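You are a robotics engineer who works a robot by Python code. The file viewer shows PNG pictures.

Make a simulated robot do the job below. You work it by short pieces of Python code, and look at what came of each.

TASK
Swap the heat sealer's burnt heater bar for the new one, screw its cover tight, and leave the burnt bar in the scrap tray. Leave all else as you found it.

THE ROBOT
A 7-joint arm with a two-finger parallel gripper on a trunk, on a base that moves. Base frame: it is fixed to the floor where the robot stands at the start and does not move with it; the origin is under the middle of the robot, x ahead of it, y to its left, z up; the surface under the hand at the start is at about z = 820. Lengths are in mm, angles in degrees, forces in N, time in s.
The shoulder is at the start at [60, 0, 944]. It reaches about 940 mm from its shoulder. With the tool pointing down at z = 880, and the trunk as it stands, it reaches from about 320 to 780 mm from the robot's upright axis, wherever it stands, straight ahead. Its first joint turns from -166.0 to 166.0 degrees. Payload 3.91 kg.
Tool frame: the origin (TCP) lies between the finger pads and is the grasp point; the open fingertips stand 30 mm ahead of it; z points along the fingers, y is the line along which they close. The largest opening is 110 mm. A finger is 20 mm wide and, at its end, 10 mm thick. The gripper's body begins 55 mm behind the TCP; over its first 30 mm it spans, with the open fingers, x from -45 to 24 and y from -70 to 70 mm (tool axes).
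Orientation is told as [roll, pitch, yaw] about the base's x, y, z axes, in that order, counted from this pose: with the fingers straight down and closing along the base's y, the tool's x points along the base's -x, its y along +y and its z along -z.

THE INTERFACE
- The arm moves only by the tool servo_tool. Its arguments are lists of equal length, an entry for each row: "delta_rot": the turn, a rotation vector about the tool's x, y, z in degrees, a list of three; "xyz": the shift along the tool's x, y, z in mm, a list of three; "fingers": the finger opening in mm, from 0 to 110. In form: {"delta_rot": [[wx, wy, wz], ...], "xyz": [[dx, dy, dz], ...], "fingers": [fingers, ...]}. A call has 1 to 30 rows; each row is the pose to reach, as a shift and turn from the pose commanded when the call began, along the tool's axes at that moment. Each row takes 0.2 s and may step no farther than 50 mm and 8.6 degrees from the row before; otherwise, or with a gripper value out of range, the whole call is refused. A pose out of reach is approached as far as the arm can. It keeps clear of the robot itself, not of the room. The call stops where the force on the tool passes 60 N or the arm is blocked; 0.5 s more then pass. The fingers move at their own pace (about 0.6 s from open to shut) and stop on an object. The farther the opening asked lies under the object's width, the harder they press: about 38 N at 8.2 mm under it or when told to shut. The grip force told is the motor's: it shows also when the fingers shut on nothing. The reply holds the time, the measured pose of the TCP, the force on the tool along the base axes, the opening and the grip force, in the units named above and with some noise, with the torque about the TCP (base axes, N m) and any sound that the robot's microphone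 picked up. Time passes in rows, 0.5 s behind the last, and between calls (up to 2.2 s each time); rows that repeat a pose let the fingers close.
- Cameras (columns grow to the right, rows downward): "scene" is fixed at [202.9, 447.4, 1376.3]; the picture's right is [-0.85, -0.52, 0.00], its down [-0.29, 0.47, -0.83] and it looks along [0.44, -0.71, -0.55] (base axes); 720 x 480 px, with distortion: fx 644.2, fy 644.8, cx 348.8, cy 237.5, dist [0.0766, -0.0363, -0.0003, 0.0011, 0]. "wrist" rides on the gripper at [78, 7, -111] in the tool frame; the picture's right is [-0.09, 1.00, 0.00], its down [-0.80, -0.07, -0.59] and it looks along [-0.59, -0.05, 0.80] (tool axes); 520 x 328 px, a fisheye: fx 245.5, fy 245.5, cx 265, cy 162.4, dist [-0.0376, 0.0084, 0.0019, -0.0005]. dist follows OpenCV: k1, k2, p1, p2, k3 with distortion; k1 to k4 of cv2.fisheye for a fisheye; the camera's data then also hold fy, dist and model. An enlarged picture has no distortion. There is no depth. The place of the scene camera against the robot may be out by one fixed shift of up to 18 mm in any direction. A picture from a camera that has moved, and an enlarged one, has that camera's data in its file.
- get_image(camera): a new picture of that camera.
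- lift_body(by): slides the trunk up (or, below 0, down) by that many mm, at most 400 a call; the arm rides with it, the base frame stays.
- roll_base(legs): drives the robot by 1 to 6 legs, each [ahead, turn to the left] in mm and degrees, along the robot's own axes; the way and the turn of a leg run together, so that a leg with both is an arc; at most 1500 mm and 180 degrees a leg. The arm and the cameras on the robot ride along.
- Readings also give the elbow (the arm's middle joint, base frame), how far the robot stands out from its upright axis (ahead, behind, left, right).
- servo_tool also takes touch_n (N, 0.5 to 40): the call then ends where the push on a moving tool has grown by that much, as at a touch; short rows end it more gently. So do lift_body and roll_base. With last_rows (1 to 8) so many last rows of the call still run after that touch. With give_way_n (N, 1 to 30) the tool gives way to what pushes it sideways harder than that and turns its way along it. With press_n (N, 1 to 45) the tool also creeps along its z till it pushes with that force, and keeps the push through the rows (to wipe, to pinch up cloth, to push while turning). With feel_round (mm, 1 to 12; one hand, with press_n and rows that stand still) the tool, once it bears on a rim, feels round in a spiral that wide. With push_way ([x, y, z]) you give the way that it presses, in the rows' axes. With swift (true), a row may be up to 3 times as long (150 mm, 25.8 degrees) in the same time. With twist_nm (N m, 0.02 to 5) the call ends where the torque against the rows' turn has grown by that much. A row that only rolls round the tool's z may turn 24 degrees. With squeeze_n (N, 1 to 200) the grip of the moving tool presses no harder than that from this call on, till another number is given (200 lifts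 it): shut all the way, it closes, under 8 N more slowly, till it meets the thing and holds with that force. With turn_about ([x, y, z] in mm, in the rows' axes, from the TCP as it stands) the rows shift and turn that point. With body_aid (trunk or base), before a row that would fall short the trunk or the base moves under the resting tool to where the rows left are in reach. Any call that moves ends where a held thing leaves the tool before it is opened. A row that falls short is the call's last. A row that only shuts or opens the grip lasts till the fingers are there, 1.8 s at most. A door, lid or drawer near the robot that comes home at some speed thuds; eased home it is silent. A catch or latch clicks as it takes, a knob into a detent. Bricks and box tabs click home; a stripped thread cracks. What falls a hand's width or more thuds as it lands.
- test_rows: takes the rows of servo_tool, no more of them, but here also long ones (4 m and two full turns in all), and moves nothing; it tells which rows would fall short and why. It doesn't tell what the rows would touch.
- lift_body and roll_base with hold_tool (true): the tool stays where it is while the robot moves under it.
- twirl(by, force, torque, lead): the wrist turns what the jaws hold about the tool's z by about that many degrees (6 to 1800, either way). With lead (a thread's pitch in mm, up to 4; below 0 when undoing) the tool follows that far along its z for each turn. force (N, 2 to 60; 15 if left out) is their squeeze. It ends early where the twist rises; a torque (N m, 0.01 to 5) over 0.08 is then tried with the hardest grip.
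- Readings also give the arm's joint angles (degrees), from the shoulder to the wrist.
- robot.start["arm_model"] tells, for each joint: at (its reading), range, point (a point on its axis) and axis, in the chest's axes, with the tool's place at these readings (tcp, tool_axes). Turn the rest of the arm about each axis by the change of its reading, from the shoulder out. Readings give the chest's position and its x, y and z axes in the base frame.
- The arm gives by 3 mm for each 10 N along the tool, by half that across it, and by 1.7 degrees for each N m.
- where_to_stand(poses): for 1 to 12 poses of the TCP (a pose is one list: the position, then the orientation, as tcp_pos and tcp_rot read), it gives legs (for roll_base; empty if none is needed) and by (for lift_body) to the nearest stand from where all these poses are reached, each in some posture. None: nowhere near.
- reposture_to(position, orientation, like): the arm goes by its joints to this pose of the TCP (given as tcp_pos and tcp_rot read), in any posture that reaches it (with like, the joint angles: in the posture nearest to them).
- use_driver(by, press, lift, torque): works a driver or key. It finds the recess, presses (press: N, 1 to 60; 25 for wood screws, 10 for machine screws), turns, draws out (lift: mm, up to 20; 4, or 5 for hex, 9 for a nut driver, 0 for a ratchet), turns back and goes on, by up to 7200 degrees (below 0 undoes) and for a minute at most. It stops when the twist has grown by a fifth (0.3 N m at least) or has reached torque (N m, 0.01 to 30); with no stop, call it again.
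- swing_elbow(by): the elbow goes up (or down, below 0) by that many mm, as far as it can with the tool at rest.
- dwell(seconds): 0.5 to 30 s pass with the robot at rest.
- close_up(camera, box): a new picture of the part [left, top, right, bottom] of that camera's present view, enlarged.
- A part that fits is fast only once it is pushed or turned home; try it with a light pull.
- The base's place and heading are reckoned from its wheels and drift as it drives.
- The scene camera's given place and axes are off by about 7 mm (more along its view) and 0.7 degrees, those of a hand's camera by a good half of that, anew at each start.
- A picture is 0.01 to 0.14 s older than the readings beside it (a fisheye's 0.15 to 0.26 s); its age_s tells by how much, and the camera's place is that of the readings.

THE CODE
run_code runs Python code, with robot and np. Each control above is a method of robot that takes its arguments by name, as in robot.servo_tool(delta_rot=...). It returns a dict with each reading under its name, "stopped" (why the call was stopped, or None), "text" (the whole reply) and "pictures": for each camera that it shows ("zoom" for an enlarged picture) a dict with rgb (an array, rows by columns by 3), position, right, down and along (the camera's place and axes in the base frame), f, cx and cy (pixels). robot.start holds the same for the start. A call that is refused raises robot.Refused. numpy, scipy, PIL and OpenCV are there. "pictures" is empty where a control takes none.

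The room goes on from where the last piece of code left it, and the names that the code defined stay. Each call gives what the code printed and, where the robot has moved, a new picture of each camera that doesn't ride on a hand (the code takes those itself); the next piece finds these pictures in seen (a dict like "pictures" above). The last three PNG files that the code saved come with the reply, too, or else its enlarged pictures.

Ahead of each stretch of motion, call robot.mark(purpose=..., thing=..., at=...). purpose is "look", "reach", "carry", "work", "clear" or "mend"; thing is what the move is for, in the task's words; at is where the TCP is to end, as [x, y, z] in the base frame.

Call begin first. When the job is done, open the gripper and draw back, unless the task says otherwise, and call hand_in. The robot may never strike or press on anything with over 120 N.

Request:
begin()

```text
The code runs in /workdir/runs/start0.
time_s: 0.0
tcp_pos: [409.2, 49.3, 1081.4]
tcp_rot: [0.0, 0.0, 0.1]
force: [0.0, -0.1, 0.5]
wrist_torque: [0.06, 0.02, 0.0]
opening: 109.9
grip_force: 0.1
joint angles: [-2.4, -5.3, 5.2, 107.8, 0.5, 77.6, 7.5]
elbow: [61.8, 2.4, 1325.6]
trunk travel left (down, up): [-389.0, 221.0]
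robot x, y, heading: [1.0, 2.8, 0.1]
stands out: [454.0, 250.0, 258.0, 258.0]
chest position: [0.6, 0.7, 943.4]
chest axes: [[1.0, 0.0, 0.0], [0.0, 1.0, -0.0001], [0.0, 0.0001, 1.0]]
at 0 s; pictures: scene
```

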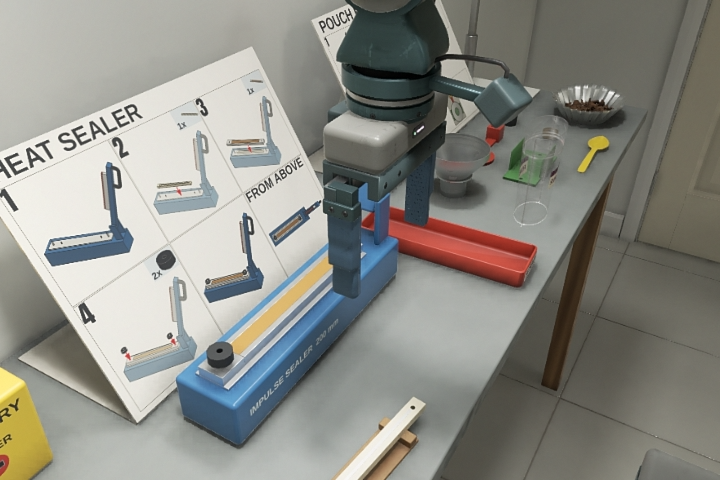

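```python
from PIL import Image
import cv2
print(robot.start.keys())
print(robot.start['arm_model'])
def save(p,name,scale=1):
    im=Image.fromarray(p['rgb'].astype(np.uint8))
    if scale!=1: im=im.resize((int(im.width*scale),int(im.height*scale)),Image.LANCZOS)
    im.save(name)
r=robot.get_image(camera='wrist'); print(r['text']); w0=r['pictures']['wrist']; save(w0,'w0.png',2)
print({k:v for k,v in w0.items() if k!='rgb'})
r=robot.close_up(camera='scene',box=[0,40,340,280]); save(r['pictures']['zoom'],'z1.png'); print(r['text']); print({k:v for k,v in r['pictures']['zoom'].items() if k!='rgb'})
r=robot.close_up(camera='scene',box=[30,200,370,440]); save(r['pictures']['zoom'],'z2.png')
```

```text
dict_keys(['stopped', 'text', 'time_s', 'tcp_pos', 'tcp_rot', 'force', 'wrist_torque', 'opening', 'grip_force', 'joint angles', 'elbow', 'trunk travel left (down, up)', 'robot x, y, heading', 'stands out', 'chest position', 'chest axes', 'pictures', 'arm_model'])
{'at': [-2.41, -5.34, 5.18, 107.76, 0.49, 77.56, 7.46], 'range': [[-164.0, 164.0], [-84.0, 118.0], [-147.0, 147.0], [2.0, 147.0], [-164.0, 164.0], [-115.0, 115.0], [-172.0, 172.0]], 'point': [[60.0, -0.1, -159.9], [60.0, -0.1, 0.1], [49.4, -0.5, 113.6], [61.9, 3.4, 381.9], [178.4, 19.0, 394.7], [408.8, 49.1, 343.4], [408.8, 49.1, 273.4]], 'axis': [[0.0, 0.0001, -1.0], [-0.042, 0.9991, 0.0001], [-0.0931, -0.004, 0.9957], [-0.1316, 0.9913, -0.0083], [0.9683, 0.1268, -0.2154], [-0.1298, 0.9915, 0.0001], [-0.0001, 0.0001, -1.0]], 'slides': [False, False, False, False, False, False, False], 'tcp': [408.8, 49.1, 138.4], 'tool_axes': [[-1.0, 0.0, 0.0001], [0.0, 1.0, 0.0001], [-0.0001, 0.0001, -1.0]]}
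taken
{'position': array([ 330. ,   56.5, 1194.6]), 'right': array([ 8.850e-02,  9.961e-01, -9.000e-04]), 'down': array([ 0.8007, -0.0706,  0.5948]), 'along': array([ 0.5924, -0.0534, -0.8039]), 'f': 245.5, 'cx': 265.0, 'cy': 162.4, 'fy': 245.5, 'dist': array([-0.0376,  0.0084,  0.0019, -0.0005]), 'model': 'fisheye', 'age_s': 0.199}
2.02 times; it has an f, cx and cy of its own
{'position': array([ 202.9,  447.4, 1376.3]), 'right': array([-0.8516, -0.5241,  0.    ]), 'down': array([-0.2898,  0.471 , -0.8332]), 'along': array([ 0.4367, -0.7096, -0.553 ]), 'f': 1303.2, 'cx': 715.6, 'cy': 396.2, 'age_s': 0.04}
at 0 s; pictures: w0.png, z1.png, z2.png
```

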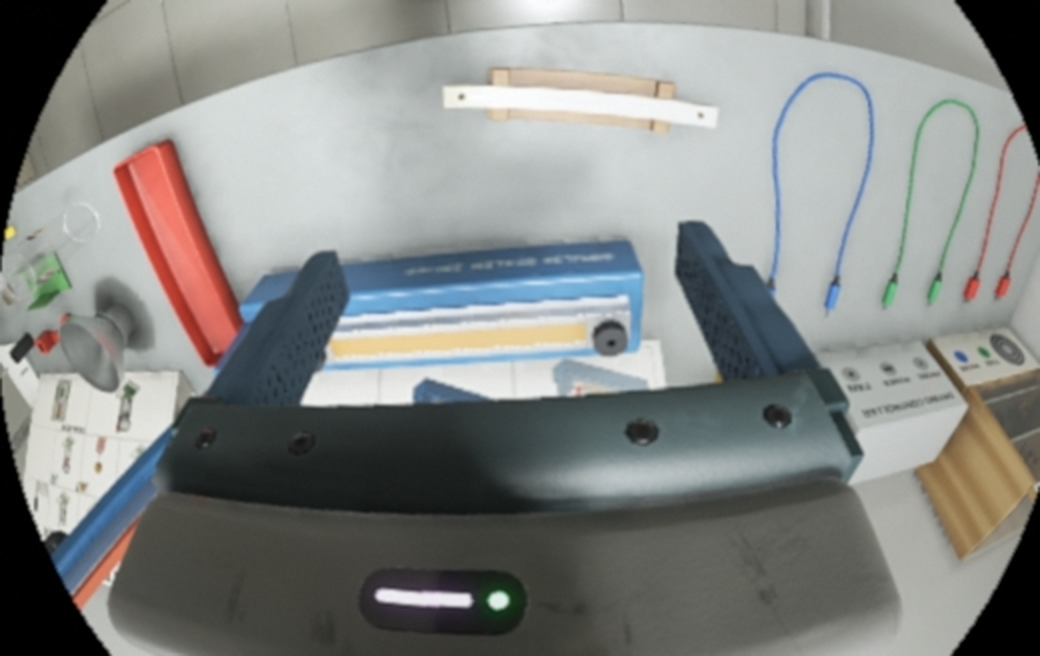

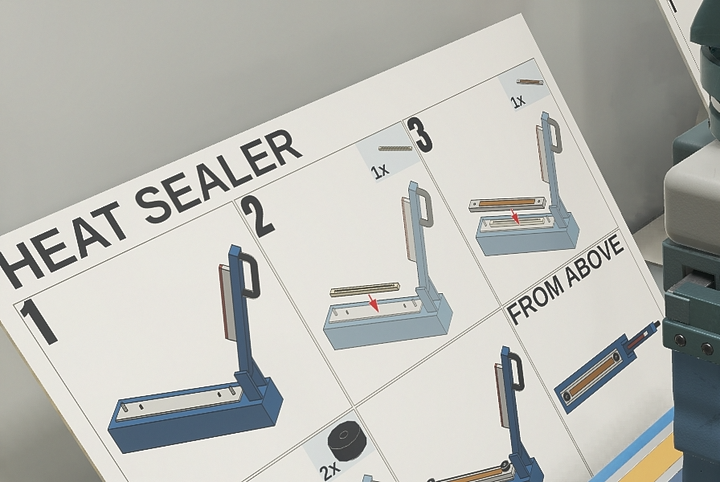

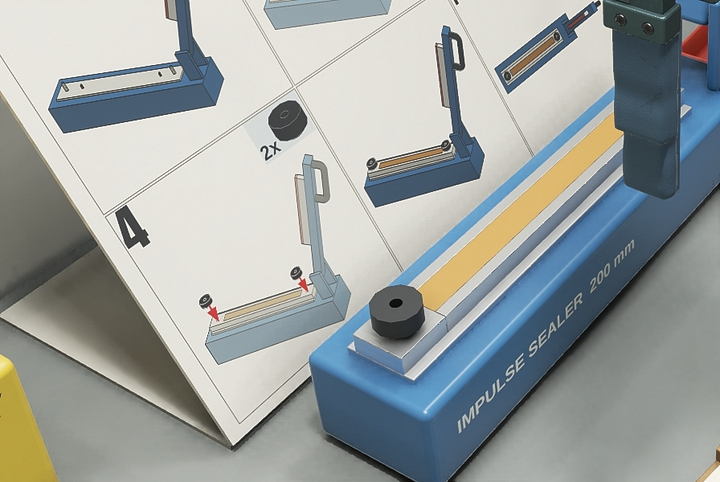

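```python
def zoom(cam,box,name=None):
    r=robot.close_up(camera=cam,box=box); p=r['pictures']['zoom']
    if name: save(p,name)
    return p
zoom('scene',[35,190,155,270],'z1.png');zoom('scene',[140,140,260,220],'z2.png');zoom('scene',[195,70,330,180],'z3.png')
```

```text
at 0 s; pictures: z1.png, z2.png, z3.png
```

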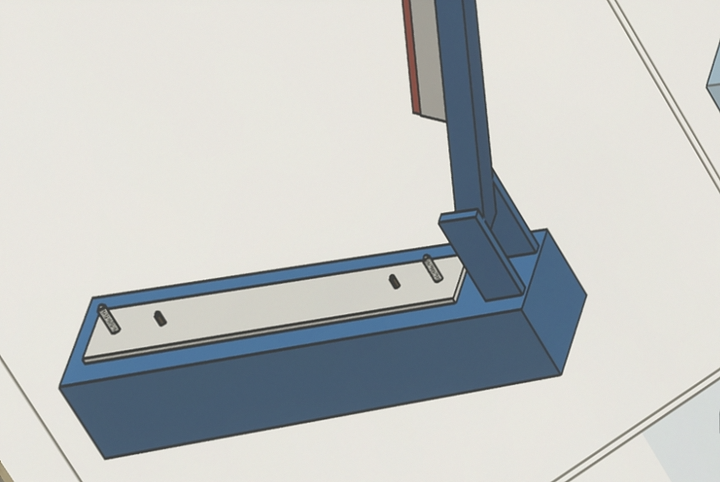

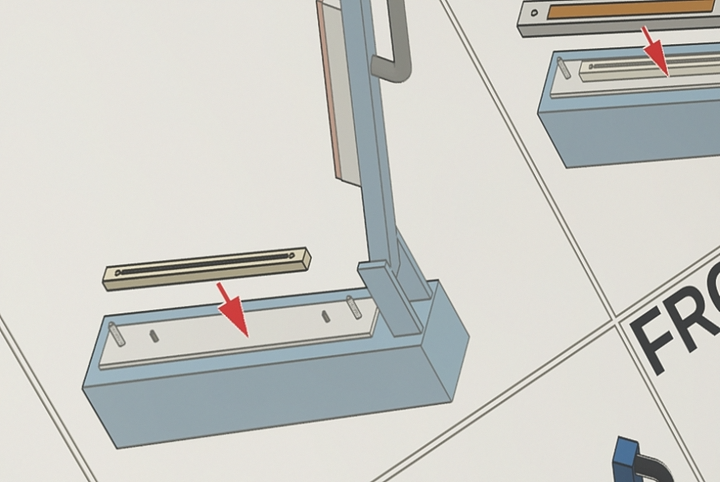

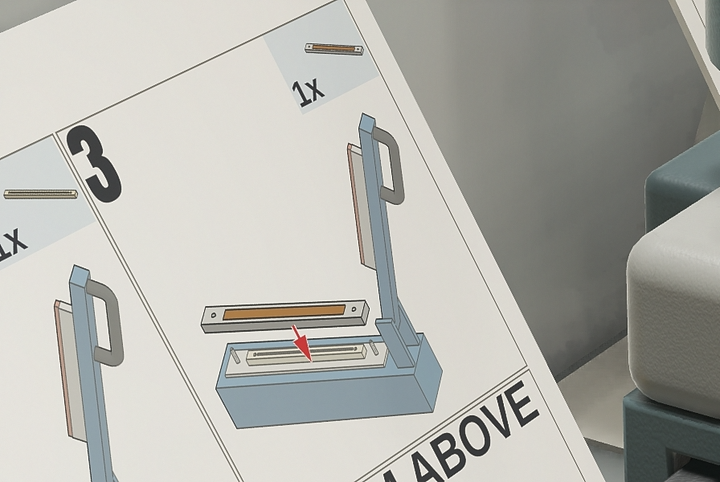

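```python
zs_nut=zoom('scene',[170,320,290,400],'z1.png');zs_bar=zoom('scene',[320,390,455,480],'z2.png');zs_h=zoom('scene',[300,150,550,320],'z3.png')
```

```text
at 0 s; pictures: z1.png, z2.png, z3.png
```

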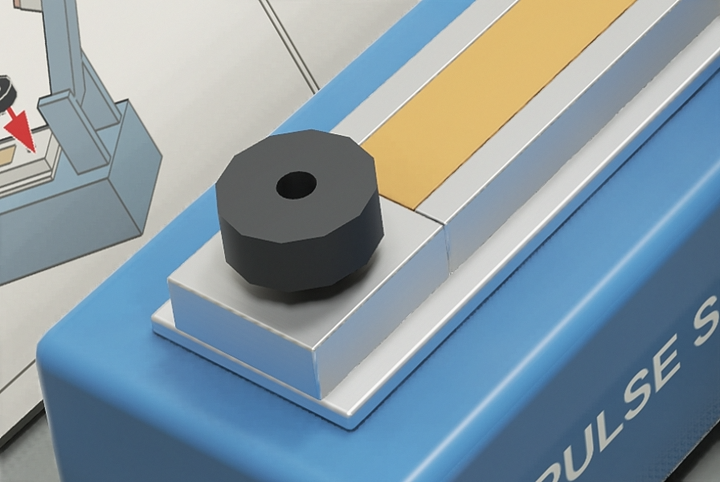

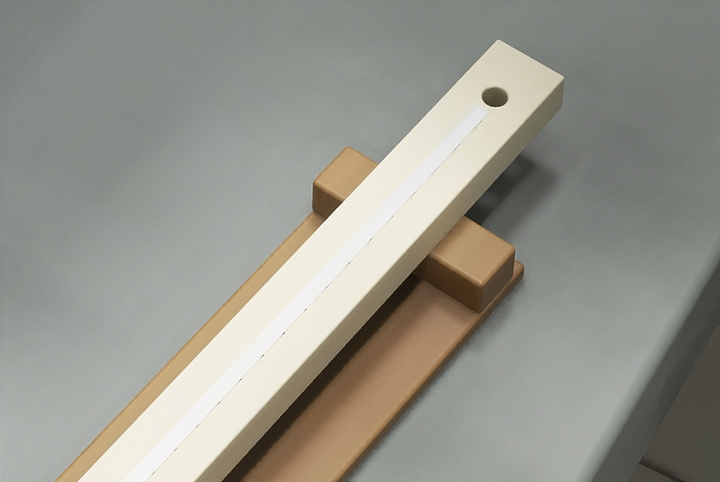

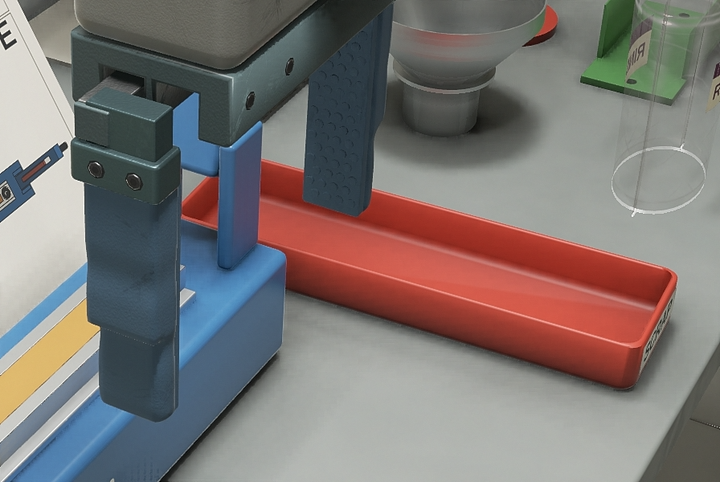

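```python
zw_nut=zoom('wrist',[265,135,350,190],'z1.png');zw_bar=zoom('wrist',[210,10,370,90],'z2.png');zw_s=zoom('wrist',[110,100,340,220],'z3.png')
for p in (zw_nut,zw_bar,zw_s): print({k:v for k,v in p.items() if k!='rgb'},p['rgb'].shape)
```

```text
{'position': array([ 330. ,   56.5, 1194.6]), 'right': array([ 8.850e-02,  9.961e-01, -9.000e-04]), 'down': array([ 0.8007, -0.0706,  0.5948]), 'along': array([ 0.5924, -0.0534, -0.8039]), 'f': 1427.2, 'cx': -0.2, 'cy': 259.4, 'age_s': 0.199} (520, 520, 3)
{'position': array([ 330. ,   56.5, 1194.6]), 'right': array([ 8.850e-02,  9.961e-01, -9.000e-04]), 'down': array([ 0.8007, -0.0706,  0.5948]), 'along': array([ 0.5924, -0.0534, -0.8039]), 'f': 636.2, 'cx': 171.1, 'cy': 610.3, 'age_s': 0.199} (520, 520, 3)
{'position': array([ 330. ,   56.5, 1194.6]), 'right': array([ 8.850e-02,  9.961e-01, -9.000e-04]), 'down': array([ 0.8007, -0.0706,  0.5948]), 'along': array([ 0.5924, -0.0534, -0.8039]), 'f': 475.8, 'cx': 365.2, 'cy': 265.8, 'age_s': 0.199} (520, 520, 3)
at 0 s; pictures: z1.png, z2.png, z3.png
```

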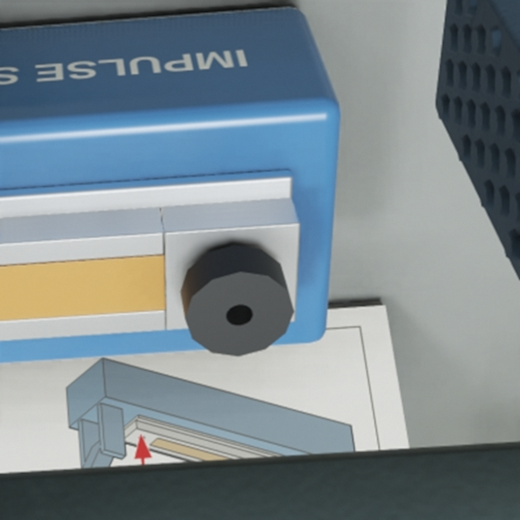

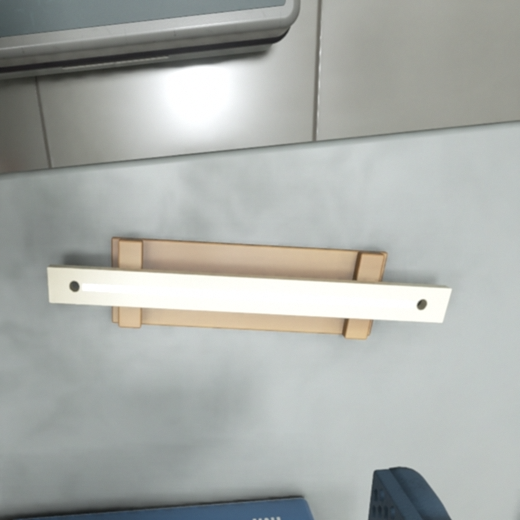

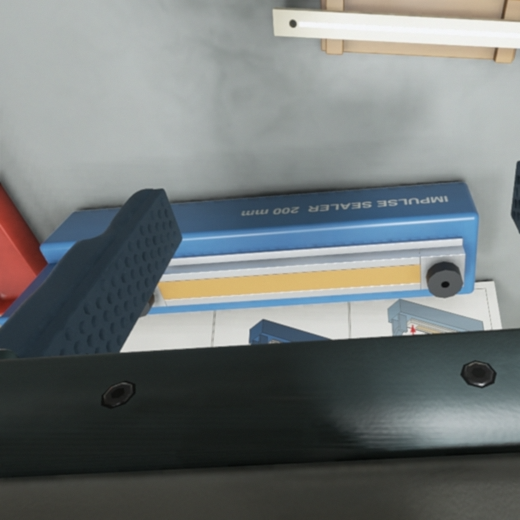

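```python
from scipy.spatial.transform import Rotation as Rot
np.set_printoptions(precision=2,suppress=True,linewidth=150)
def ray(p,uv):
    u,v=uv
    f=p['f'];fy=p.get('fy',f)
    if 'dist' in p and p['dist'] is not None:
        K=np.array([[f,0,p['cx']],[0,fy,p['cy']],[0,0,1.]])
        pt=np.array([[[u,v]]],float)
        if p.get('model')=='fisheye': x,y=cv2.fisheye.undistortPoints(pt,K,np.array(p['dist'],float))[0,0]
        else: x,y=cv2.undistortPoints(pt,K,np.array(p['dist'],float))[0,0]
    else: x,y=(u-p['cx'])/f,(v-p['cy'])/fy
    d=x*np.array(p['right'])+y*np.array(p['down'])+np.array(p['along'])
    return np.array(p['position'],float),d/np.linalg.norm(d)
def onz(p,uv,z):
    o,d=ray(p,uv); return o+d*(z-o[2])/d[2]
def tri(*obs):
    A=np.zeros((3,3));b=np.zeros(3);rs=[]
    for p,uv in obs:
        o,d=ray(p,uv);M=np.eye(3)-np.outer(d,d);A+=M;b+=M@o;rs.append((o,M))
    X=np.linalg.solve(A,b)
    return X,[round(float(np.linalg.norm(M@(X-o))),2) for o,M in rs]
def proj(p,X):
    d=np.array(X,float)-np.array(p['position']);c=np.array([d@p['right'],d@p['down'],d@p['along']])
    f=p['f'];fy=p.get('fy',f)
    if 'dist' in p and p['dist'] is not None:
        K=np.array([[f,0,p['cx']],[0,fy,p['cy']],[0,0,1.]])
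        if p.get('model')=='fisheye': return cv2.fisheye.projectPoints(c.reshape(1,1,3),np.zeros(3),np.zeros(3),K,np.array(p['dist'],float))[0][0,0]
        return cv2.projectPoints(c.reshape(1,1,3),np.zeros(3),np.zeros(3),K,np.array(p['dist'],float))[0][0,0]
    return np.array([p['cx']+f*c[0]/c[2],p['cy']+fy*c[1]/c[2]])
print('nut top',tri((zs_nut,(296,185)),(zw_nut,(239,314))))
print('cover corner near',tri((zs_nut,(315,346)),(zw_nut,(299,224))))
print('cover corner far',tri((zs_nut,(168,277)),(zw_nut,(296,321))))
print('cover seam near',tri((zs_nut,(444,225)),(zw_nut,(164,233))))
print('plate corner near',tri((zs_nut,(351,417)),(zw_nut,(291,177))))
print('bar hole',tri((zs_bar,(495,96)),(zw_bar,(74,286))))
print('bar corner',tri((zs_bar,(499,40)),(zw_bar,(49,303))))
print('bar corner',tri((zs_bar,(564,77)),(zw_bar,(47,266))))
s0=robot.start['pictures']['scene']
for z in (840,845,850): print(onz(zw_bar,(74,286),z),onz(zw_bar,(422,304),z))
```

```text
nut top (array([571.55,  97.77, 906.02]), [4.6, 4.6])
cover corner near (array([554.  , 115.14, 892.11]), [4.58, 4.58])
cover corner far (array([587.33, 115.54, 891.11]), [4.42, 4.42])
cover seam near (array([554.89,  80.09, 890.7 ]), [4.64, 4.64])
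plate corner near (array([547.95, 115.09, 878.68]), [4.44, 4.44])
bar hole (array([389.59,   3.9 , 841.53]), [5.3, 5.3])
bar corner (array([396.14, -10.44, 840.64]), [5.08, 5.08])
bar corner (array([379.62,  -7.43, 842.39]), [5.48, 5.48])
[384.69   2.22 840.  ] [408.62 177.91 840.  ]
[383.92   2.99 845.  ] [407.51 176.2  845.  ]
[383.15   3.75 850.  ] [406.4  174.49 850.  ]
at 0 s; pictures: none, as the robot has not moved
```

```python
from PIL import ImageDraw
R0=np.diag([-1.,1,-1])
def Rtool(rpy): return Rot.from_euler('xyz',rpy,degrees=True).as_matrix()@R0
def overlay(p,pts,name,scale=1):
    im=Image.fromarray(p['rgb'].astype(np.uint8))
    if scale!=1: im=im.resize((int(im.width*scale),int(im.height*scale)),Image.LANCZOS)
    d=ImageDraw.Draw(im)
    for X in pts:
        u,v=(proj(p,X)+0.5)*scale-0.5
        d.line([u-4,v,u+4,v],fill=(255,0,0));d.line([u,v-4,u,v+4],fill=(255,0,0))
    if name: im.save(name)
    return im
P=np.array(robot.start['tcp_pos']);R=Rtool(robot.start['tcp_rot'])
tips=[P+R@np.array([x,y,30]) for x in(-10,10) for y in (-65,-55,55,65)]
zs_f=zoom('scene',[300,190,465,300]);overlay(zs_f,tips,'z1.png',1.5)
zw_fl=zoom('wrist',[125,110,195,180]);overlay(zw_fl,tips,'z2.png',1.5)
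zw_fr=zoom('wrist',[320,100,390,170]);overlay(zw_fr,tips,'z3.png',1.5)
```

```text
at 0 s; pictures: z1.png, z2.png, z3.png
```

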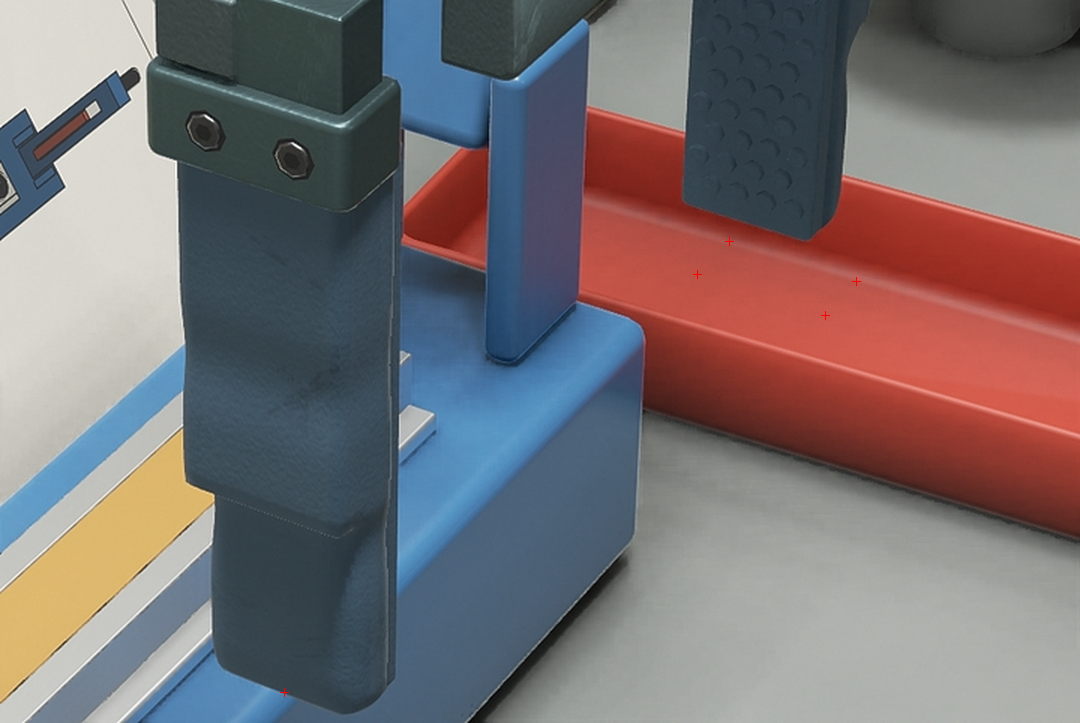

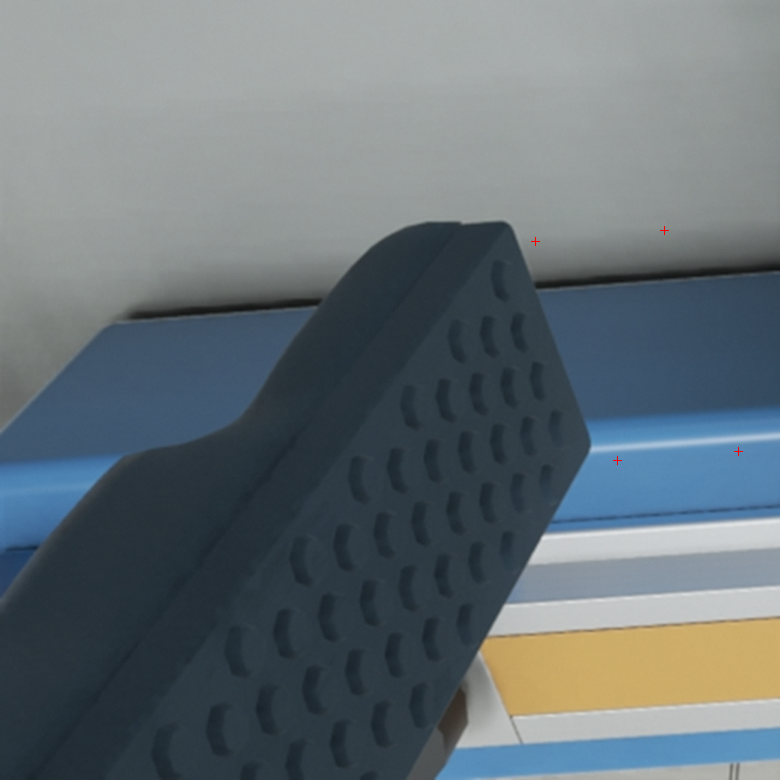

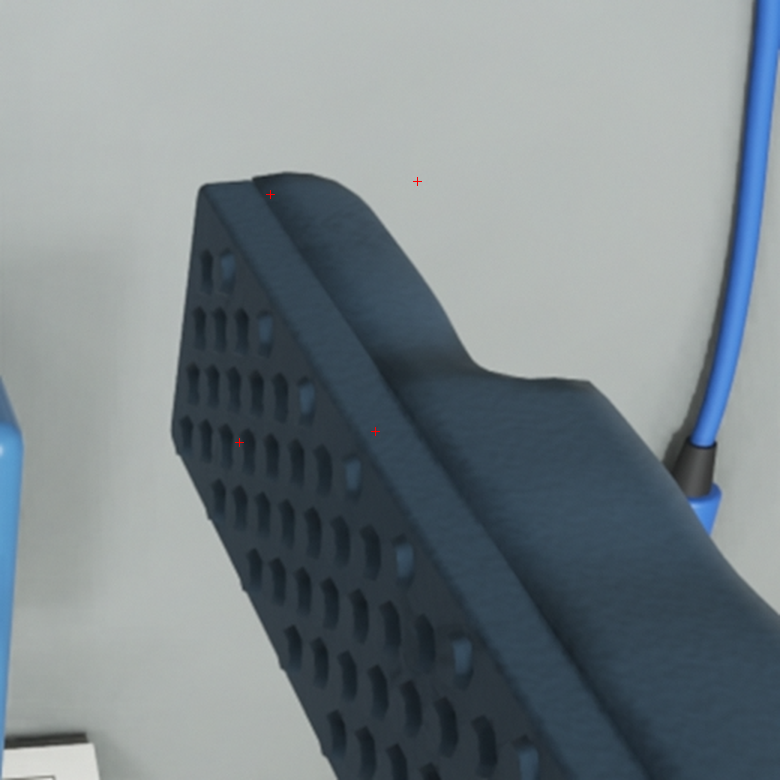

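```python
for i in range(3):
    r=robot.get_image(camera='wrist'); print({k:v for k,v in r.items() if k!='pictures'}, r['pictures']['wrist']['position'], r['pictures']['wrist']['along']*100)
print(robot.test_rows(delta_rot=[[0,0,0]],xyz=[[-160,50,100]],fingers=[50]))
from scipy.optimize import least_squares
def s15(u,v,s=1.5): return ((u+0.5)/s-0.5,(v+0.5)/s-0.5)
def corr(p,x):
    # x: 3 shift (camera axes), 3 rotvec deg (camera axes)
    C=np.array([p['right'],p['down'],p['along']]).T
    U,_,Vt=np.linalg.svd(C);C=U@Vt
    q=dict(p);q['position']=np.array(p['position'])+C@x[:3]
    C2=C@Rot.from_rotvec(np.radians(x[3:6])).as_matrix()
    q['right'],q['down'],q['along']=C2.T
    return q
T=lambda x,y,z:P+R@np.array([x,y,z])
known=[('w',zw_fl,s15(510,220),T(10,-55,30)),('w',zw_fl,s15(592,445),T(-10,-55,30)),('w',zw_fr,s15(200,184),T(10,55,30)),('w',zw_fr,s15(171,438),T(-10,55,30)),
('s',zs_f,s15(681,203),T(-10,-55,30)),('s',zs_f,s15(811,242),T(10,-55,30)),('s',zs_f,s15(396,675),T(10,55,30))]
for k in known: print(k[0],k[3],onz(k[1],k[2],k[3][2]))
feats={'nut1':[('s',zs_nut,(296,185)),('w',zw_nut,(239,314))],
'cc_n':[('s',zs_nut,(315,346)),('w',zw_nut,(299,224))],
'cc_f':[('s',zs_nut,(168,277)),('w',zw_nut,(296,321))],
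'seam':[('s',zs_nut,(444,225)),('w',zw_nut,(164,233))],
'pl':[('s',zs_nut,(351,417)),('w',zw_nut,(291,177))],
'bh':[('s',zs_bar,(495,96)),('w',zw_bar,(74,286))],
'bc1':[('s',zs_bar,(499,40)),('w',zw_bar,(49,303))]}
def ba(feats,known,verbose=True):
    names=list(feats)
    X0=[tri(*[(p,uv) for c,p,uv in feats[n]])[0] for n in names]
    def res(x):
        out=[x[0:3]/3,x[3:6]/0.35,x[6:9]/10,x[9:12]/0.5]
        cs={'w':x[:6],'s':x[6:12]}
        for c,p,uv,X in known:
            o,d=ray(corr(p,cs[c]),uv);out.append(np.cross(d,X-o)/0.7)
        for i,n in enumerate(names):
            X=x[12+3*i:15+3*i]
            for c,p,uv in feats[n]:
                o,d=ray(corr(p,cs[c]),uv);out.append(np.cross(d,X-o)/0.5)
        return np.concatenate(out)
    s=least_squares(res,np.concatenate([np.zeros(12)]+X0))
    if verbose:
        print('cost',s.cost,'w',s.x[:6],'s',s.x[6:12])
        sd=np.sqrt(np.diag(np.linalg.inv(s.jac.T@s.jac)))
        for i,n in enumerate(names): print(n,s.x[12+3*i:15+3*i],sd[12+3*i:15+3*i])
    return s.x[:6],s.x[6:12],{n:s.x[12+3*i:15+3*i] for i,n in enumerate(names)}
cw,cs,F=ba(feats,known)
```

```text
{'stopped': None, 'text': 'taken', 'taken': ''} [ 330.    56.5 1194.6] [ 59.24  -5.34 -80.39]
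{'stopped': None, 'text': 'taken', 'taken': ''} [ 330.    56.5 1194.6] [ 59.24  -5.34 -80.39]
{'stopped': None, 'text': 'taken', 'taken': ''} [ 330.    56.5 1194.6] [ 59.24  -5.34 -80.39]
{'stopped': None, 'text': 'every row is in reach', 'every row is in reach': '', 'pictures': {}}
w [ 399.3    -5.72 1051.4 ] [ 397.4   -17.08 1051.4 ]
w [ 419.3    -5.68 1051.4 ] [ 417.67  -17.31 1051.4 ]
w [ 399.1   104.28 1051.4 ] [ 397.91   99.29 1051.4 ]
w [ 419.1   104.32 1051.4 ] [ 418.26   99.17 1051.4 ]
s [ 419.3    -5.68 1051.4 ] [ 430.05  -21.31 1051.4 ]
s [ 399.3    -5.72 1051.4 ] [ 409.41  -21.72 1051.4 ]
s [ 399.1   104.28 1051.4 ] [ 409.24   94.28 1051.4 ]
cost 9.555073007527675 w [ 6.95 -0.53  8.08  0.01  0.33 -0.13] s [ 4.99  7.34  8.82 -0.25 -0.18  0.04]
nut1 [562.96 104.77 908.77] [3.04 1.12 3.58]
cc_n [546.53 121.42 894.62] [2.84 1.17 3.71]
cc_f [578.37 122.01 894.16] [3.37 1.24 3.93]
seam [547.14  87.68 893.63] [2.89 1.14 3.79]
pl [540.88 121.4  881.32] [2.83 1.2  3.94]
bh [389.21  11.12 838.82] [1.37 1.63 4.43]
bc1 [395.72  -2.98 837.9 ] [1.45 1.82 4.59]
at 0 s; pictures: scene
```

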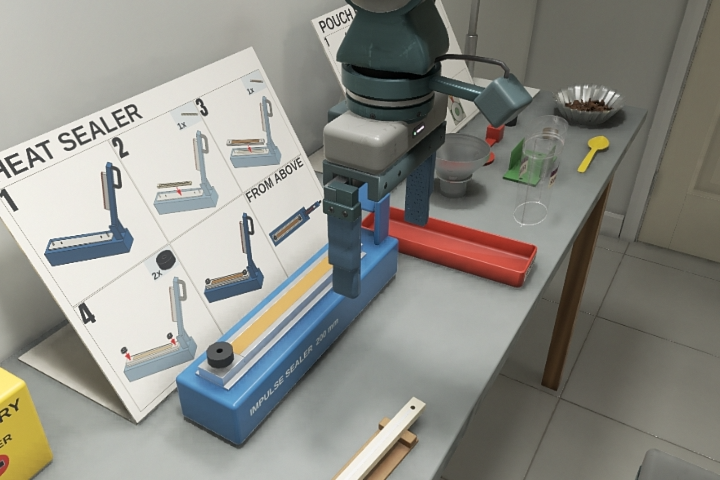

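```python
S=lambda p:corr(p,cs)
W=lambda p:corr(p,cw)
print('card foot',onz(S(s0),(137,423),820),'back',onz(S(s0),(20,357),820))
last=dict(robot.start)
log=[]
def show(r):
    global last
    if 'tcp_pos' in r: last=r; log.append({k:v for k,v in r.items() if k!='pictures'})
    skip=('text','pictures','elbow','stands out','chest axes','trunk travel left (down, up)','chest position','robot x, y, heading')
    print({k:v for k,v in r.items() if k not in skip})
    return r
def pose(): return np.array(last['tcp_pos'],float),Rtool(last['tcp_rot'])
def plan(wps,f0,v=150.,w=35.,blend=25.,base=None):
    # wps: list of (pos,rpy,fingers); smooth path with rounded corners and eased ends
    P0,Rb=base if base is not None else pose()
    K=[np.r_[0,0,0,0,0,0,f0]]
    for p,rpy,f in wps:
        if np.isscalar(rpy): rpy=[0,0,rpy]
        K.append(np.r_[Rb.T@(np.array(p,float)-P0),np.degrees(Rot.from_matrix(Rb.T@Rtool(rpy)).as_rotvec()),f])
    K=np.array(K,float)
    dt=np.array([max(np.linalg.norm(b[:3]-a[:3])/v,np.linalg.norm(b[3:6]-a[3:6])/w,0.02) for a,b in zip(K[:-1],K[1:])])
    t=np.r_[0,np.cumsum(dt)]
    lin=lambda s:np.array([np.interp(s,t,K[:,j]) for j in range(7)])
    def at(s):
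        for i in range(1,len(t)-1):
            h=min(blend/v,dt[i-1]/2,dt[i]/2)
            if abs(s-t[i])<h:
                u=(s-t[i]+h)/(2*h); return (1-u)**2*lin(t[i]-h)+2*u*(1-u)*K[i]+u*u*lin(t[i]+h)
        return lin(s)
    n=min(30,max(2,int(np.ceil(t[-1]/0.2))+2))
    sp=np.ones(n);
    if n>=5: sp[0]=sp[-1]=0.3; sp[1]=sp[-2]=0.7
    elif n>=3: sp[0]=sp[-1]=0.6
    ss=np.cumsum(sp)/sp.sum()*t[-1]
    rows=np.array([at(s) for s in ss])
    return dict(xyz=rows[:,:3].round(3).tolist(),delta_rot=rows[:,3:6].round(3).tolist(),fingers=np.clip(rows[:,6],0,110).round(2).tolist())
fcmd=110.
def go(wps,v=150.,w=35.,blend=25.,base=None,**kw):
    global fcmd
    rows=plan(wps,fcmd,v,w,blend,base)
    r=robot.servo_tool(**rows,**kw); fcmd=rows['fingers'][-1]
    return show(r)
robot.mark(purpose='reach',thing='near thumb nut of the cover',at=[563,105,985])
r=go([((563,105,985),0,50)])
print(r['text'])
w1=robot.get_image(camera='wrist')['pictures']['wrist'];save(w1,'w1.png',2)
P1,R1=pose();print(R1.T@(w1['position']-P1))
```

```text
card foot [635.35 166.48 820.  ] back [826.75 167.64 820.  ]
{'stopped': None, 'time_s': 2.2, 'tcp_pos': [561.2, 106.0, 985.8], 'tcp_rot': [0.3, 0.1, -0.1], 'force': [0.1, 0.0, 0.2], 'wrist_torque': [0.01, 0.0, 0.04], 'opening': 49.6, 'grip_force': 0.1, 'joint angles': [-6.4, 21.4, 7.2, 90.2, -2.6, 68.7, 14.1], "joints allow a turn about the tool's z of": [170.0, -230.0]}
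time_s: 2.2
tcp_pos: [561.2, 106.0, 985.8]
tcp_rot: [0.3, 0.1, -0.1]
force: [0.1, 0.0, 0.2]
wrist_torque: [0.01, 0.0, 0.04]
opening: 49.6
grip_force: 0.1
joint angles: [-6.4, 21.4, 7.2, 90.2, -2.6, 68.7, 14.1]
elbow: [234.8, 26.1, 1284.8]
joints allow a turn about the tool's z of: [170.0, -230.0]
trunk travel left (down, up): [-389.0, 221.0]
robot x, y, heading: [1.0, 2.8, 0.1]
stands out: [610.0, 250.0, 258.0, 258.0]
chest position: [0.8, 0.7, 943.4]
chest axes: [[1.0, 0.0, -0.0002], [0.0, 1.0, -0.0001], [0.0002, 0.0001, 1.0]]
[  78.01    6.55 -112.13]
at 2 s; pictures: scene, w1.png
```

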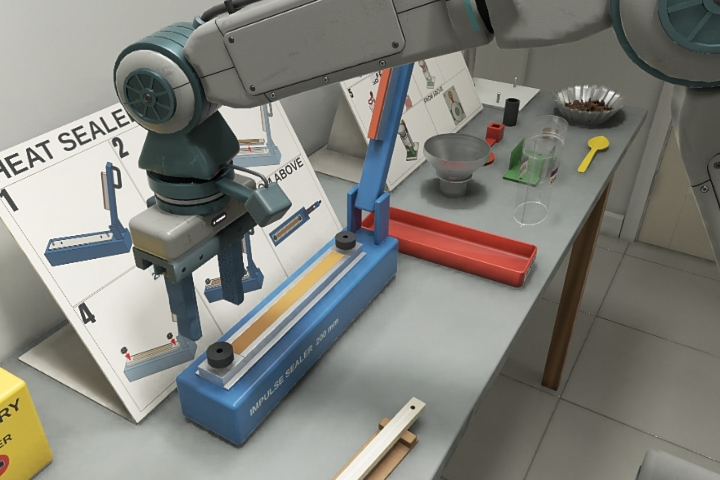

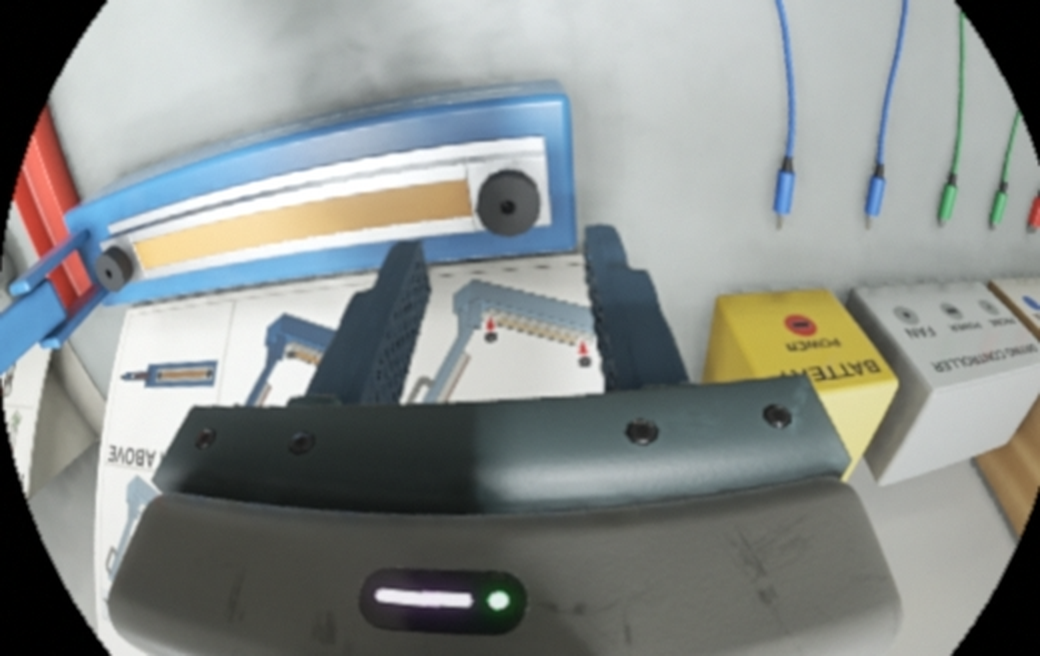

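```python
a1=zoom('wrist',[220,60,290,130],'z1.png')
a2=zoom('wrist',[35,105,85,155],'z2.png')
a3=zoom('scene',[315,215,390,265],'z3.png')
for p in(a1,a2,a3):print({k:v for k,v in p.items() if k!='rgb'})
```

```text
{'position': array([ 483.4,  112.1, 1098.1]), 'right': array([0.09, 1.  , 0.  ]), 'down': array([ 0.8 , -0.07,  0.59]), 'along': array([ 0.59, -0.05, -0.81]), 'f': 1627.6, 'cx': 332.9, 'cy': 736.2, 'age_s': 0.219}
{'position': array([ 483.4,  112.1, 1098.1]), 'right': array([0.09, 1.  , 0.  ]), 'down': array([ 0.8 , -0.07,  0.59]), 'along': array([ 0.59, -0.05, -0.81]), 'f': 924.7, 'cx': 1375.7, 'cy': 449.3, 'age_s': 0.219}
{'position': array([ 202.9,  447.4, 1376.3]), 'right': array([-0.85, -0.52,  0.  ]), 'down': array([-0.29,  0.47, -0.83]), 'along': array([ 0.44, -0.71, -0.55]), 'f': 6182.4, 'cx': 324.4, 'cy': 217.2, 'age_s': 0.026}
at 2 s; pictures: z1.png, z2.png, z3.png
```

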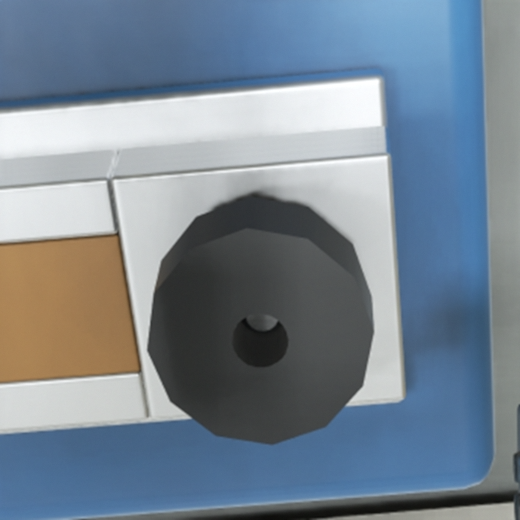

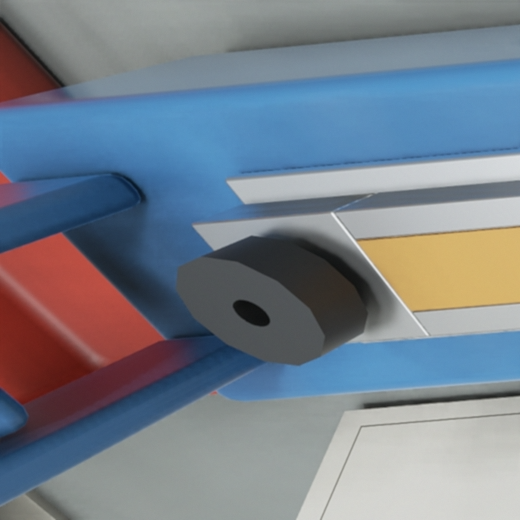

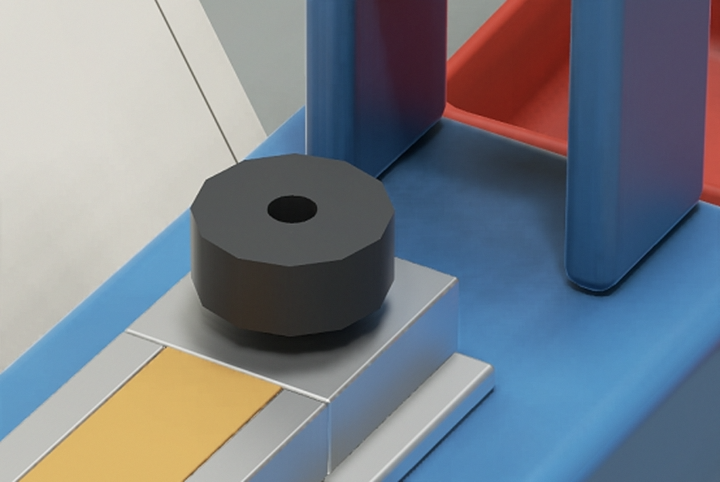

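```python
T1=lambda x,y,z:P1+R1@np.array([x,y,z])
tips1=[T1(x,y,30) for x in(-10,10) for y in (-24.8,24.8)]
a4=zoom('wrist',[190,100,320,160]);overlay(W(a4),tips1,'z1.png',2)
a5=zoom('scene',[150,270,270,350]);overlay(S(a5),tips1,'z2.png',1.5)
a6=zoom('scene',[250,40,560,280],'z3.png')
```

```text
at 2 s; pictures: z1.png, z2.png, z3.png
```

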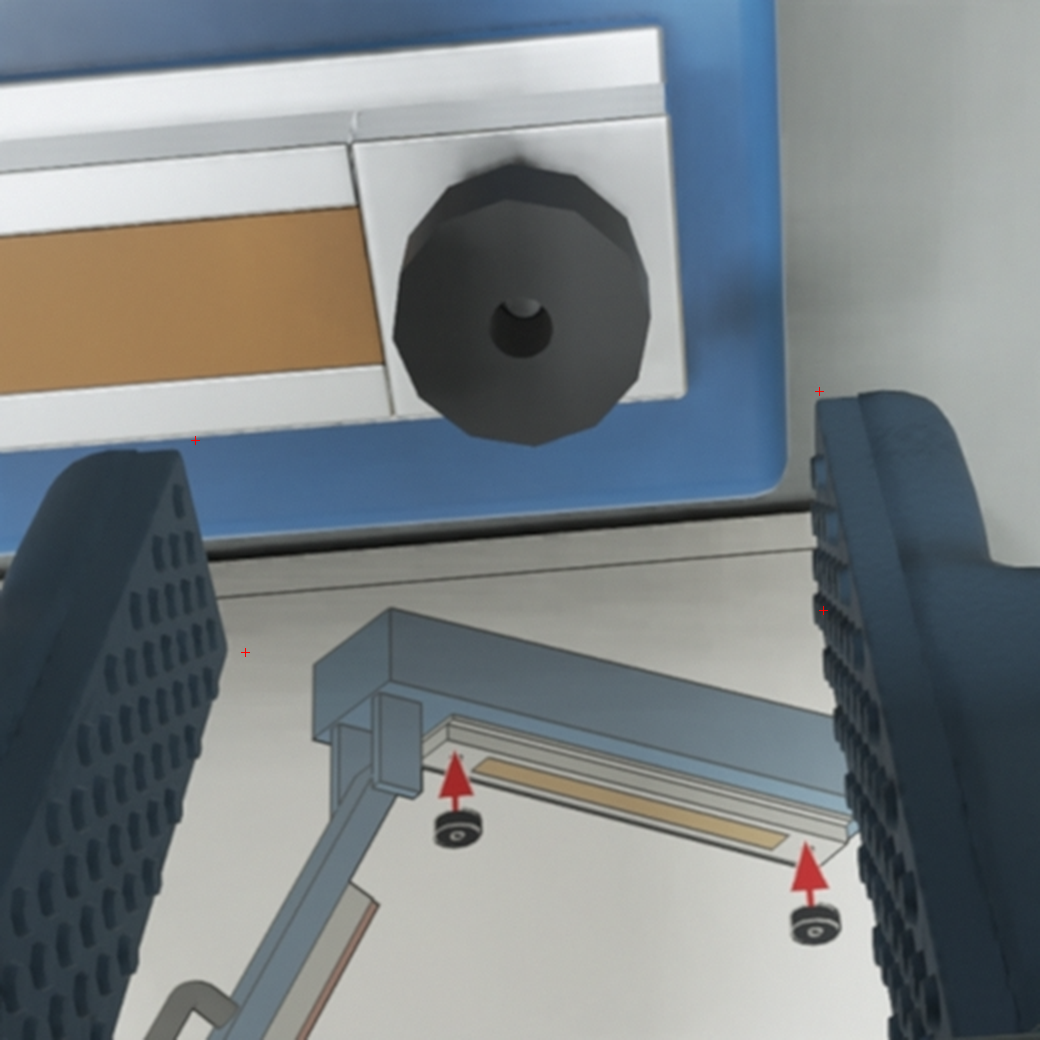

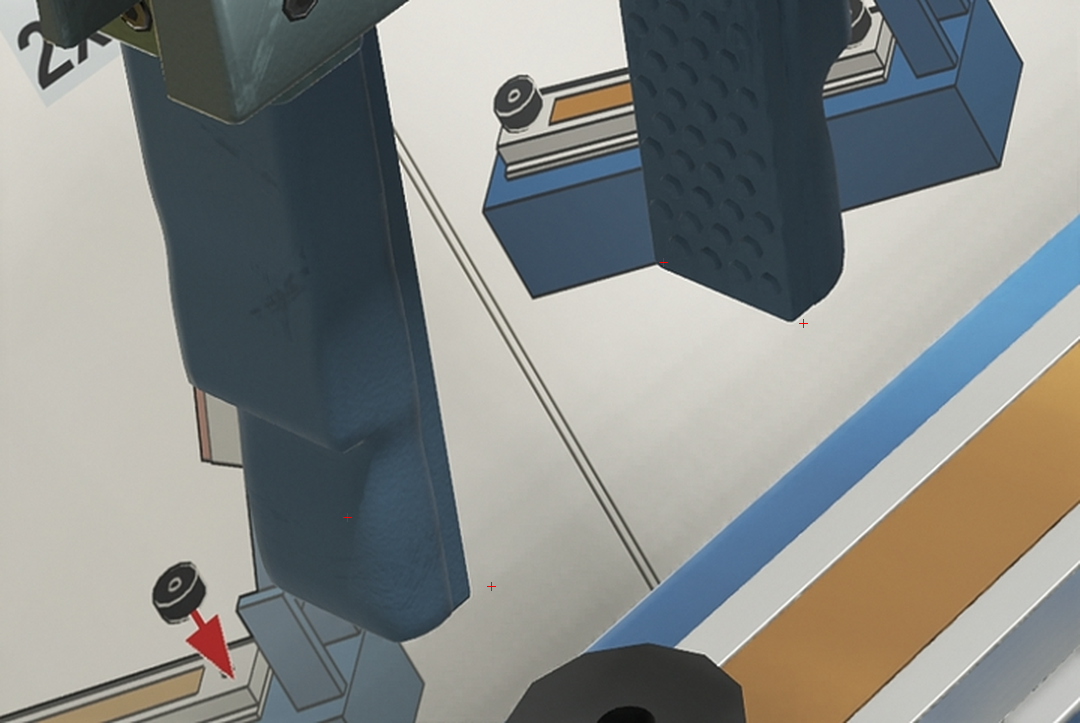

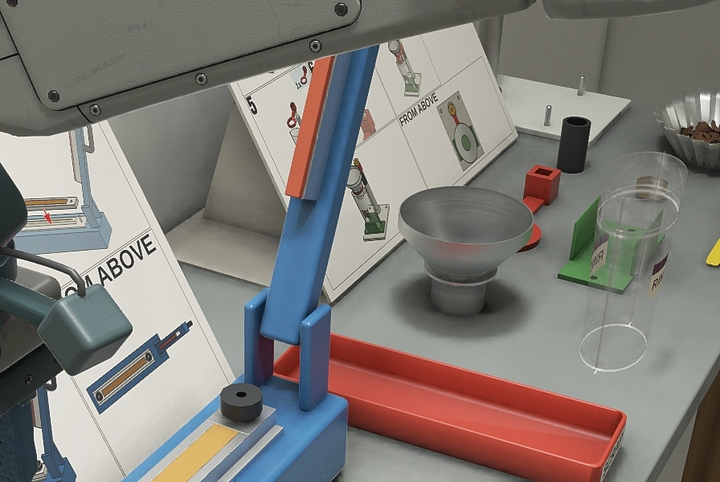

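```python
def Cm(p):
    C=np.array([p['right'],p['down'],p['along']]).T;U,_,Vt=np.linalg.svd(C);return U@Vt
views={}
def addview(name,p,rd=None):
    rd=rd or last
    views[name]=dict(P=np.array(rd['tcp_pos'],float),R=Rtool(rd['tcp_rot']),cp=np.array(p['position'],float),C=Cm(p),op=rd['opening'])
    v=views[name];print(name,'cam in tool',v['R'].T@(v['cp']-v['P']),np.degrees(Rot.from_matrix(v['R'].T@v['C']).as_rotvec()))
addview('v0',w0,robot.start);addview('v1',w1)
def cray(p,uv):
    o,d=ray(p,uv);return np.linalg.solve(np.array([p['right'],p['down'],p['along']]).T,d)
OBS=[]  # (feature, cam/view, camera-frame ray)
FING=[] # (cam 'w'/'s', view, sx, sy, ray)
def ob(n,v,p,uv): OBS.append((n,v,cray(p,uv)))
def fo(c,v,sx,sy,p,uv): FING.append((c,v,sx,sy,cray(p,uv)))
for n,l in feats.items():
    for c,p,uv in l: ob(n,'s' if c=='s' else 'v0',p,uv)
ob('nut1','v1',a1,(260.5,340));ob('cc_n','v1',a1,(389,154));ob('cc_f','v1',a1,(405,401));ob('seam','v1',a1,(111,179));ob('pl','v1',a1,(383,76))
ob('nut2','v1',a2,(251.5,313));ob('nut2','s',a3,(292,209))
ob('cc2_n','v1',a2,(192,225));ob('cc2_n','s',a3,(458,278))
ob('seam2','v1',a2,(333,212));ob('seam2','s',a3,(329,401))
ob('seam2f','v1',a2,(428,335));ob('seam2f','s',a3,(126,331))
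ob('pl2','v1',a2,(226,180));ob('pl2','s',a3,(494,366))
fo('w','v0',1,-1,zw_fl,s15(510,220));fo('w','v0',-1,-1,zw_fl,s15(592,445));fo('w','v0',1,1,zw_fr,s15(200,184));fo('w','v0',-1,1,zw_fr,s15(171,438))
fo('s','v0',-1,-1,zs_f,s15(681,203));fo('s','v0',1,-1,zs_f,s15(811,242));fo('s','v0',1,1,zs_f,s15(396,675))
fo('w','v1',1,-1,a4,s15(180,449,2));fo('w','v1',-1,-1,a4,s15(228,650,2));fo('w','v1',1,1,a4,s15(817,399,2))
fo('s','v1',-1,-1,a5,s15(656,263));fo('s','v1',1,-1,a5,s15(793,323));fo('s','v1',1,1,a5,s15(471,596))
Cs0=Cm(s0);Ps0=np.array(s0['position'],float)
rv=lambda a:Rot.from_rotvec(np.radians(a)).as_matrix()
def BA(verbose=True,only=None):
    global cw,cs,F,G,VP,tcam,Ccam
    vn=list(views)
    t0=np.mean([v['R'].T@(v['cp']-v['P']) for v in views.values()],0)
    C0=Rot.from_matrix([v['R'].T@v['C'] for v in views.values()]).mean().as_matrix()
    names=[n for n in dict.fromkeys(o[0] for o in OBS) if sum(o[0]==n for o in OBS)>1]
    nv=len(vn);k0=15+6*nv
    def unpack(x):
        tc=t0+C0@x[:3];Cc=C0@rv(x[3:6]);cams={'s':(Ps0+Cs0@x[6:9],Cs0@rv(x[9:12]))};tp={}
        for i,n in enumerate(vn):
            v=views[n];e=x[15+6*i:21+6*i];Pp=v['P']+e[:3];Rr=rv(e[3:])@v['R'];tp[n]=(Pp,Rr);cams[n]=(Pp+Rr@tc,Rr@Cc)
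        return tc,Cc,cams,tp
    def res(x):
        tc,Cc,cams,tp=unpack(x)
        out=[x[0:3]/3.5,x[3:6]/0.4,x[6:9]/10,x[9:12]/0.5,(x[12:15]-[0.6,10,30])/[0.5,0.4,0.5]]
        for i,n in enumerate(vn):
            v=views[n];e=x[15+6*i:21+6*i];Pp,Rr=tp[n]
            out+= [e[:3]/0.4,e[3:]/0.1]
        for c,v,sx,sy,d in FING:
            Pp,Rr=tp[v];X=Pp+Rr@np.array([sx*x[13],sy*(views[v]['op']/2+x[12]),x[14]])
            o,C=cams['s' if c=='s' else v];out.append(np.cross(C@d,X-o)/0.3)
        for n,v,d in OBS:
            if n in names:
                i=names.index(n);X=x[k0+3*i:k0+3*i+3];o,C=cams[v];out.append(np.cross(C@d,X-o)/0.3)
        return np.concatenate(out)
    x0=np.zeros(k0);x0[12:15]=[0.6,10,30];x0[:6]=cw;x0[6:12]=cs
    cams=unpack(x0)[2];X0=[]
    for n in names:
        A=np.zeros((3,3));b=np.zeros(3)
        for m,v,d in OBS:
            if m==n: o,C=cams[v];dd=C@d;M=np.eye(3)-np.outer(dd,dd);A+=M;b+=M@o
        X0.append(np.linalg.solve(A,b))
    s=least_squares(res,np.concatenate([x0]+X0),loss='soft_l1',f_scale=2)
    cw,cs,G=s.x[:6],s.x[6:12],s.x[12:15];tcam,Ccam,cams,VP=unpack(s.x)
    F={n:s.x[k0+3*i:k0+3*i+3] for i,n in enumerate(names)}
    if verbose:
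        print('cost',round(s.cost,1),'w',cw,'s',cs,'G',G,'tcam',tcam)
        sd=np.sqrt(np.diag(np.linalg.inv(s.jac.T@s.jac)))
        for i,n in enumerate(vn):print(n,s.x[15+6*i:21+6*i])
        for i,n in enumerate(names):
            if only is None or n in only: print(n,F[n],sd[k0+3*i:k0+3*i+3])
def Wv(p,v=None):
    Pp,Rr=VP[v] if isinstance(v,str) else (v if v is not None else pose())
    q=dict(p);q['position']=Pp+Rr@tcam;q['right'],q['down'],q['along']=(Rr@Ccam).T;return q
BA()
q=Wv(a1,'v1')
vs=[(147,346),(155,290),(194,244),(249,227),(306,237),(354,274),(374,329),(364,387),(326,429),(272,445),(215,435),(168,400)]
for uv in vs:
    d=onz(q,uv,F['nut1'][2])-F['nut1'];print(round(np.hypot(*d[:2]),1),round(np.degrees(np.arctan2(d[1],d[0])),1),end=' | ')
```

```text
v0 cam in tool [  79.19    7.34 -113.2 ] [-27.55 -30.25  91.6 ]
v1 cam in tool [  78.01    6.55 -112.13] [-27.41 -30.18  91.52]
cost 27.6 w [ 7.78 -0.24  5.34  0.05  0.23 -0.33] s [ 1.29  8.82 10.2  -0.08  0.22  0.16] G [ 1.01  9.78 29.9 ] tcam [  74.93   14.42 -108.21]
v0 [-0.05  0.11 -0.01  0.16 -0.17 -0.03]
v1 [ 0.05 -0.1   0.03 -0.13  0.2   0.06]
nut1 [561.09 105.18 911.57] [0.69 0.5  0.98]
cc_n [544.95 121.75 897.32] [0.69 0.52 0.99]
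cc_f [576.56 122.13 897.06] [0.79 0.53 1.04]
seam [545.51  88.14 896.3 ] [0.7  0.52 1.01]
pl [539.38 121.71 884.06] [0.71 0.54 1.03]
bh [388.65  11.11 840.04] [0.81 0.87 1.39]
bc1 [395.12  -3.01 839.12] [0.82 0.91 1.43]
nut2 [ 562.35 -137.06  910.2 ] [1.54 3.09 2.46]
cc2_n [ 546.61 -154.08  894.86] [1.38 2.96 2.4 ]
seam2 [ 546.42 -120.2   894.92] [1.31 2.58 2.29]
seam2f [ 577.75 -119.88  895.15] [1.83 3.33 2.86]
pl2 [ 540.61 -153.74  882.71] [1.34 2.87 2.43]
13.3 -90.8 | 13.2 -121.3 | 13.3 -152.8 | 13.3 178.4 | 13.4 150.0 | 13.6 120.1 | 13.6 90.2 | 13.9 59.1 | 14.1 29.5 | 13.8 0.5 | 13.7 -29.4 | 13.6 -59.9 |
at 2 s; pictures: none, as the robot has not moved
```

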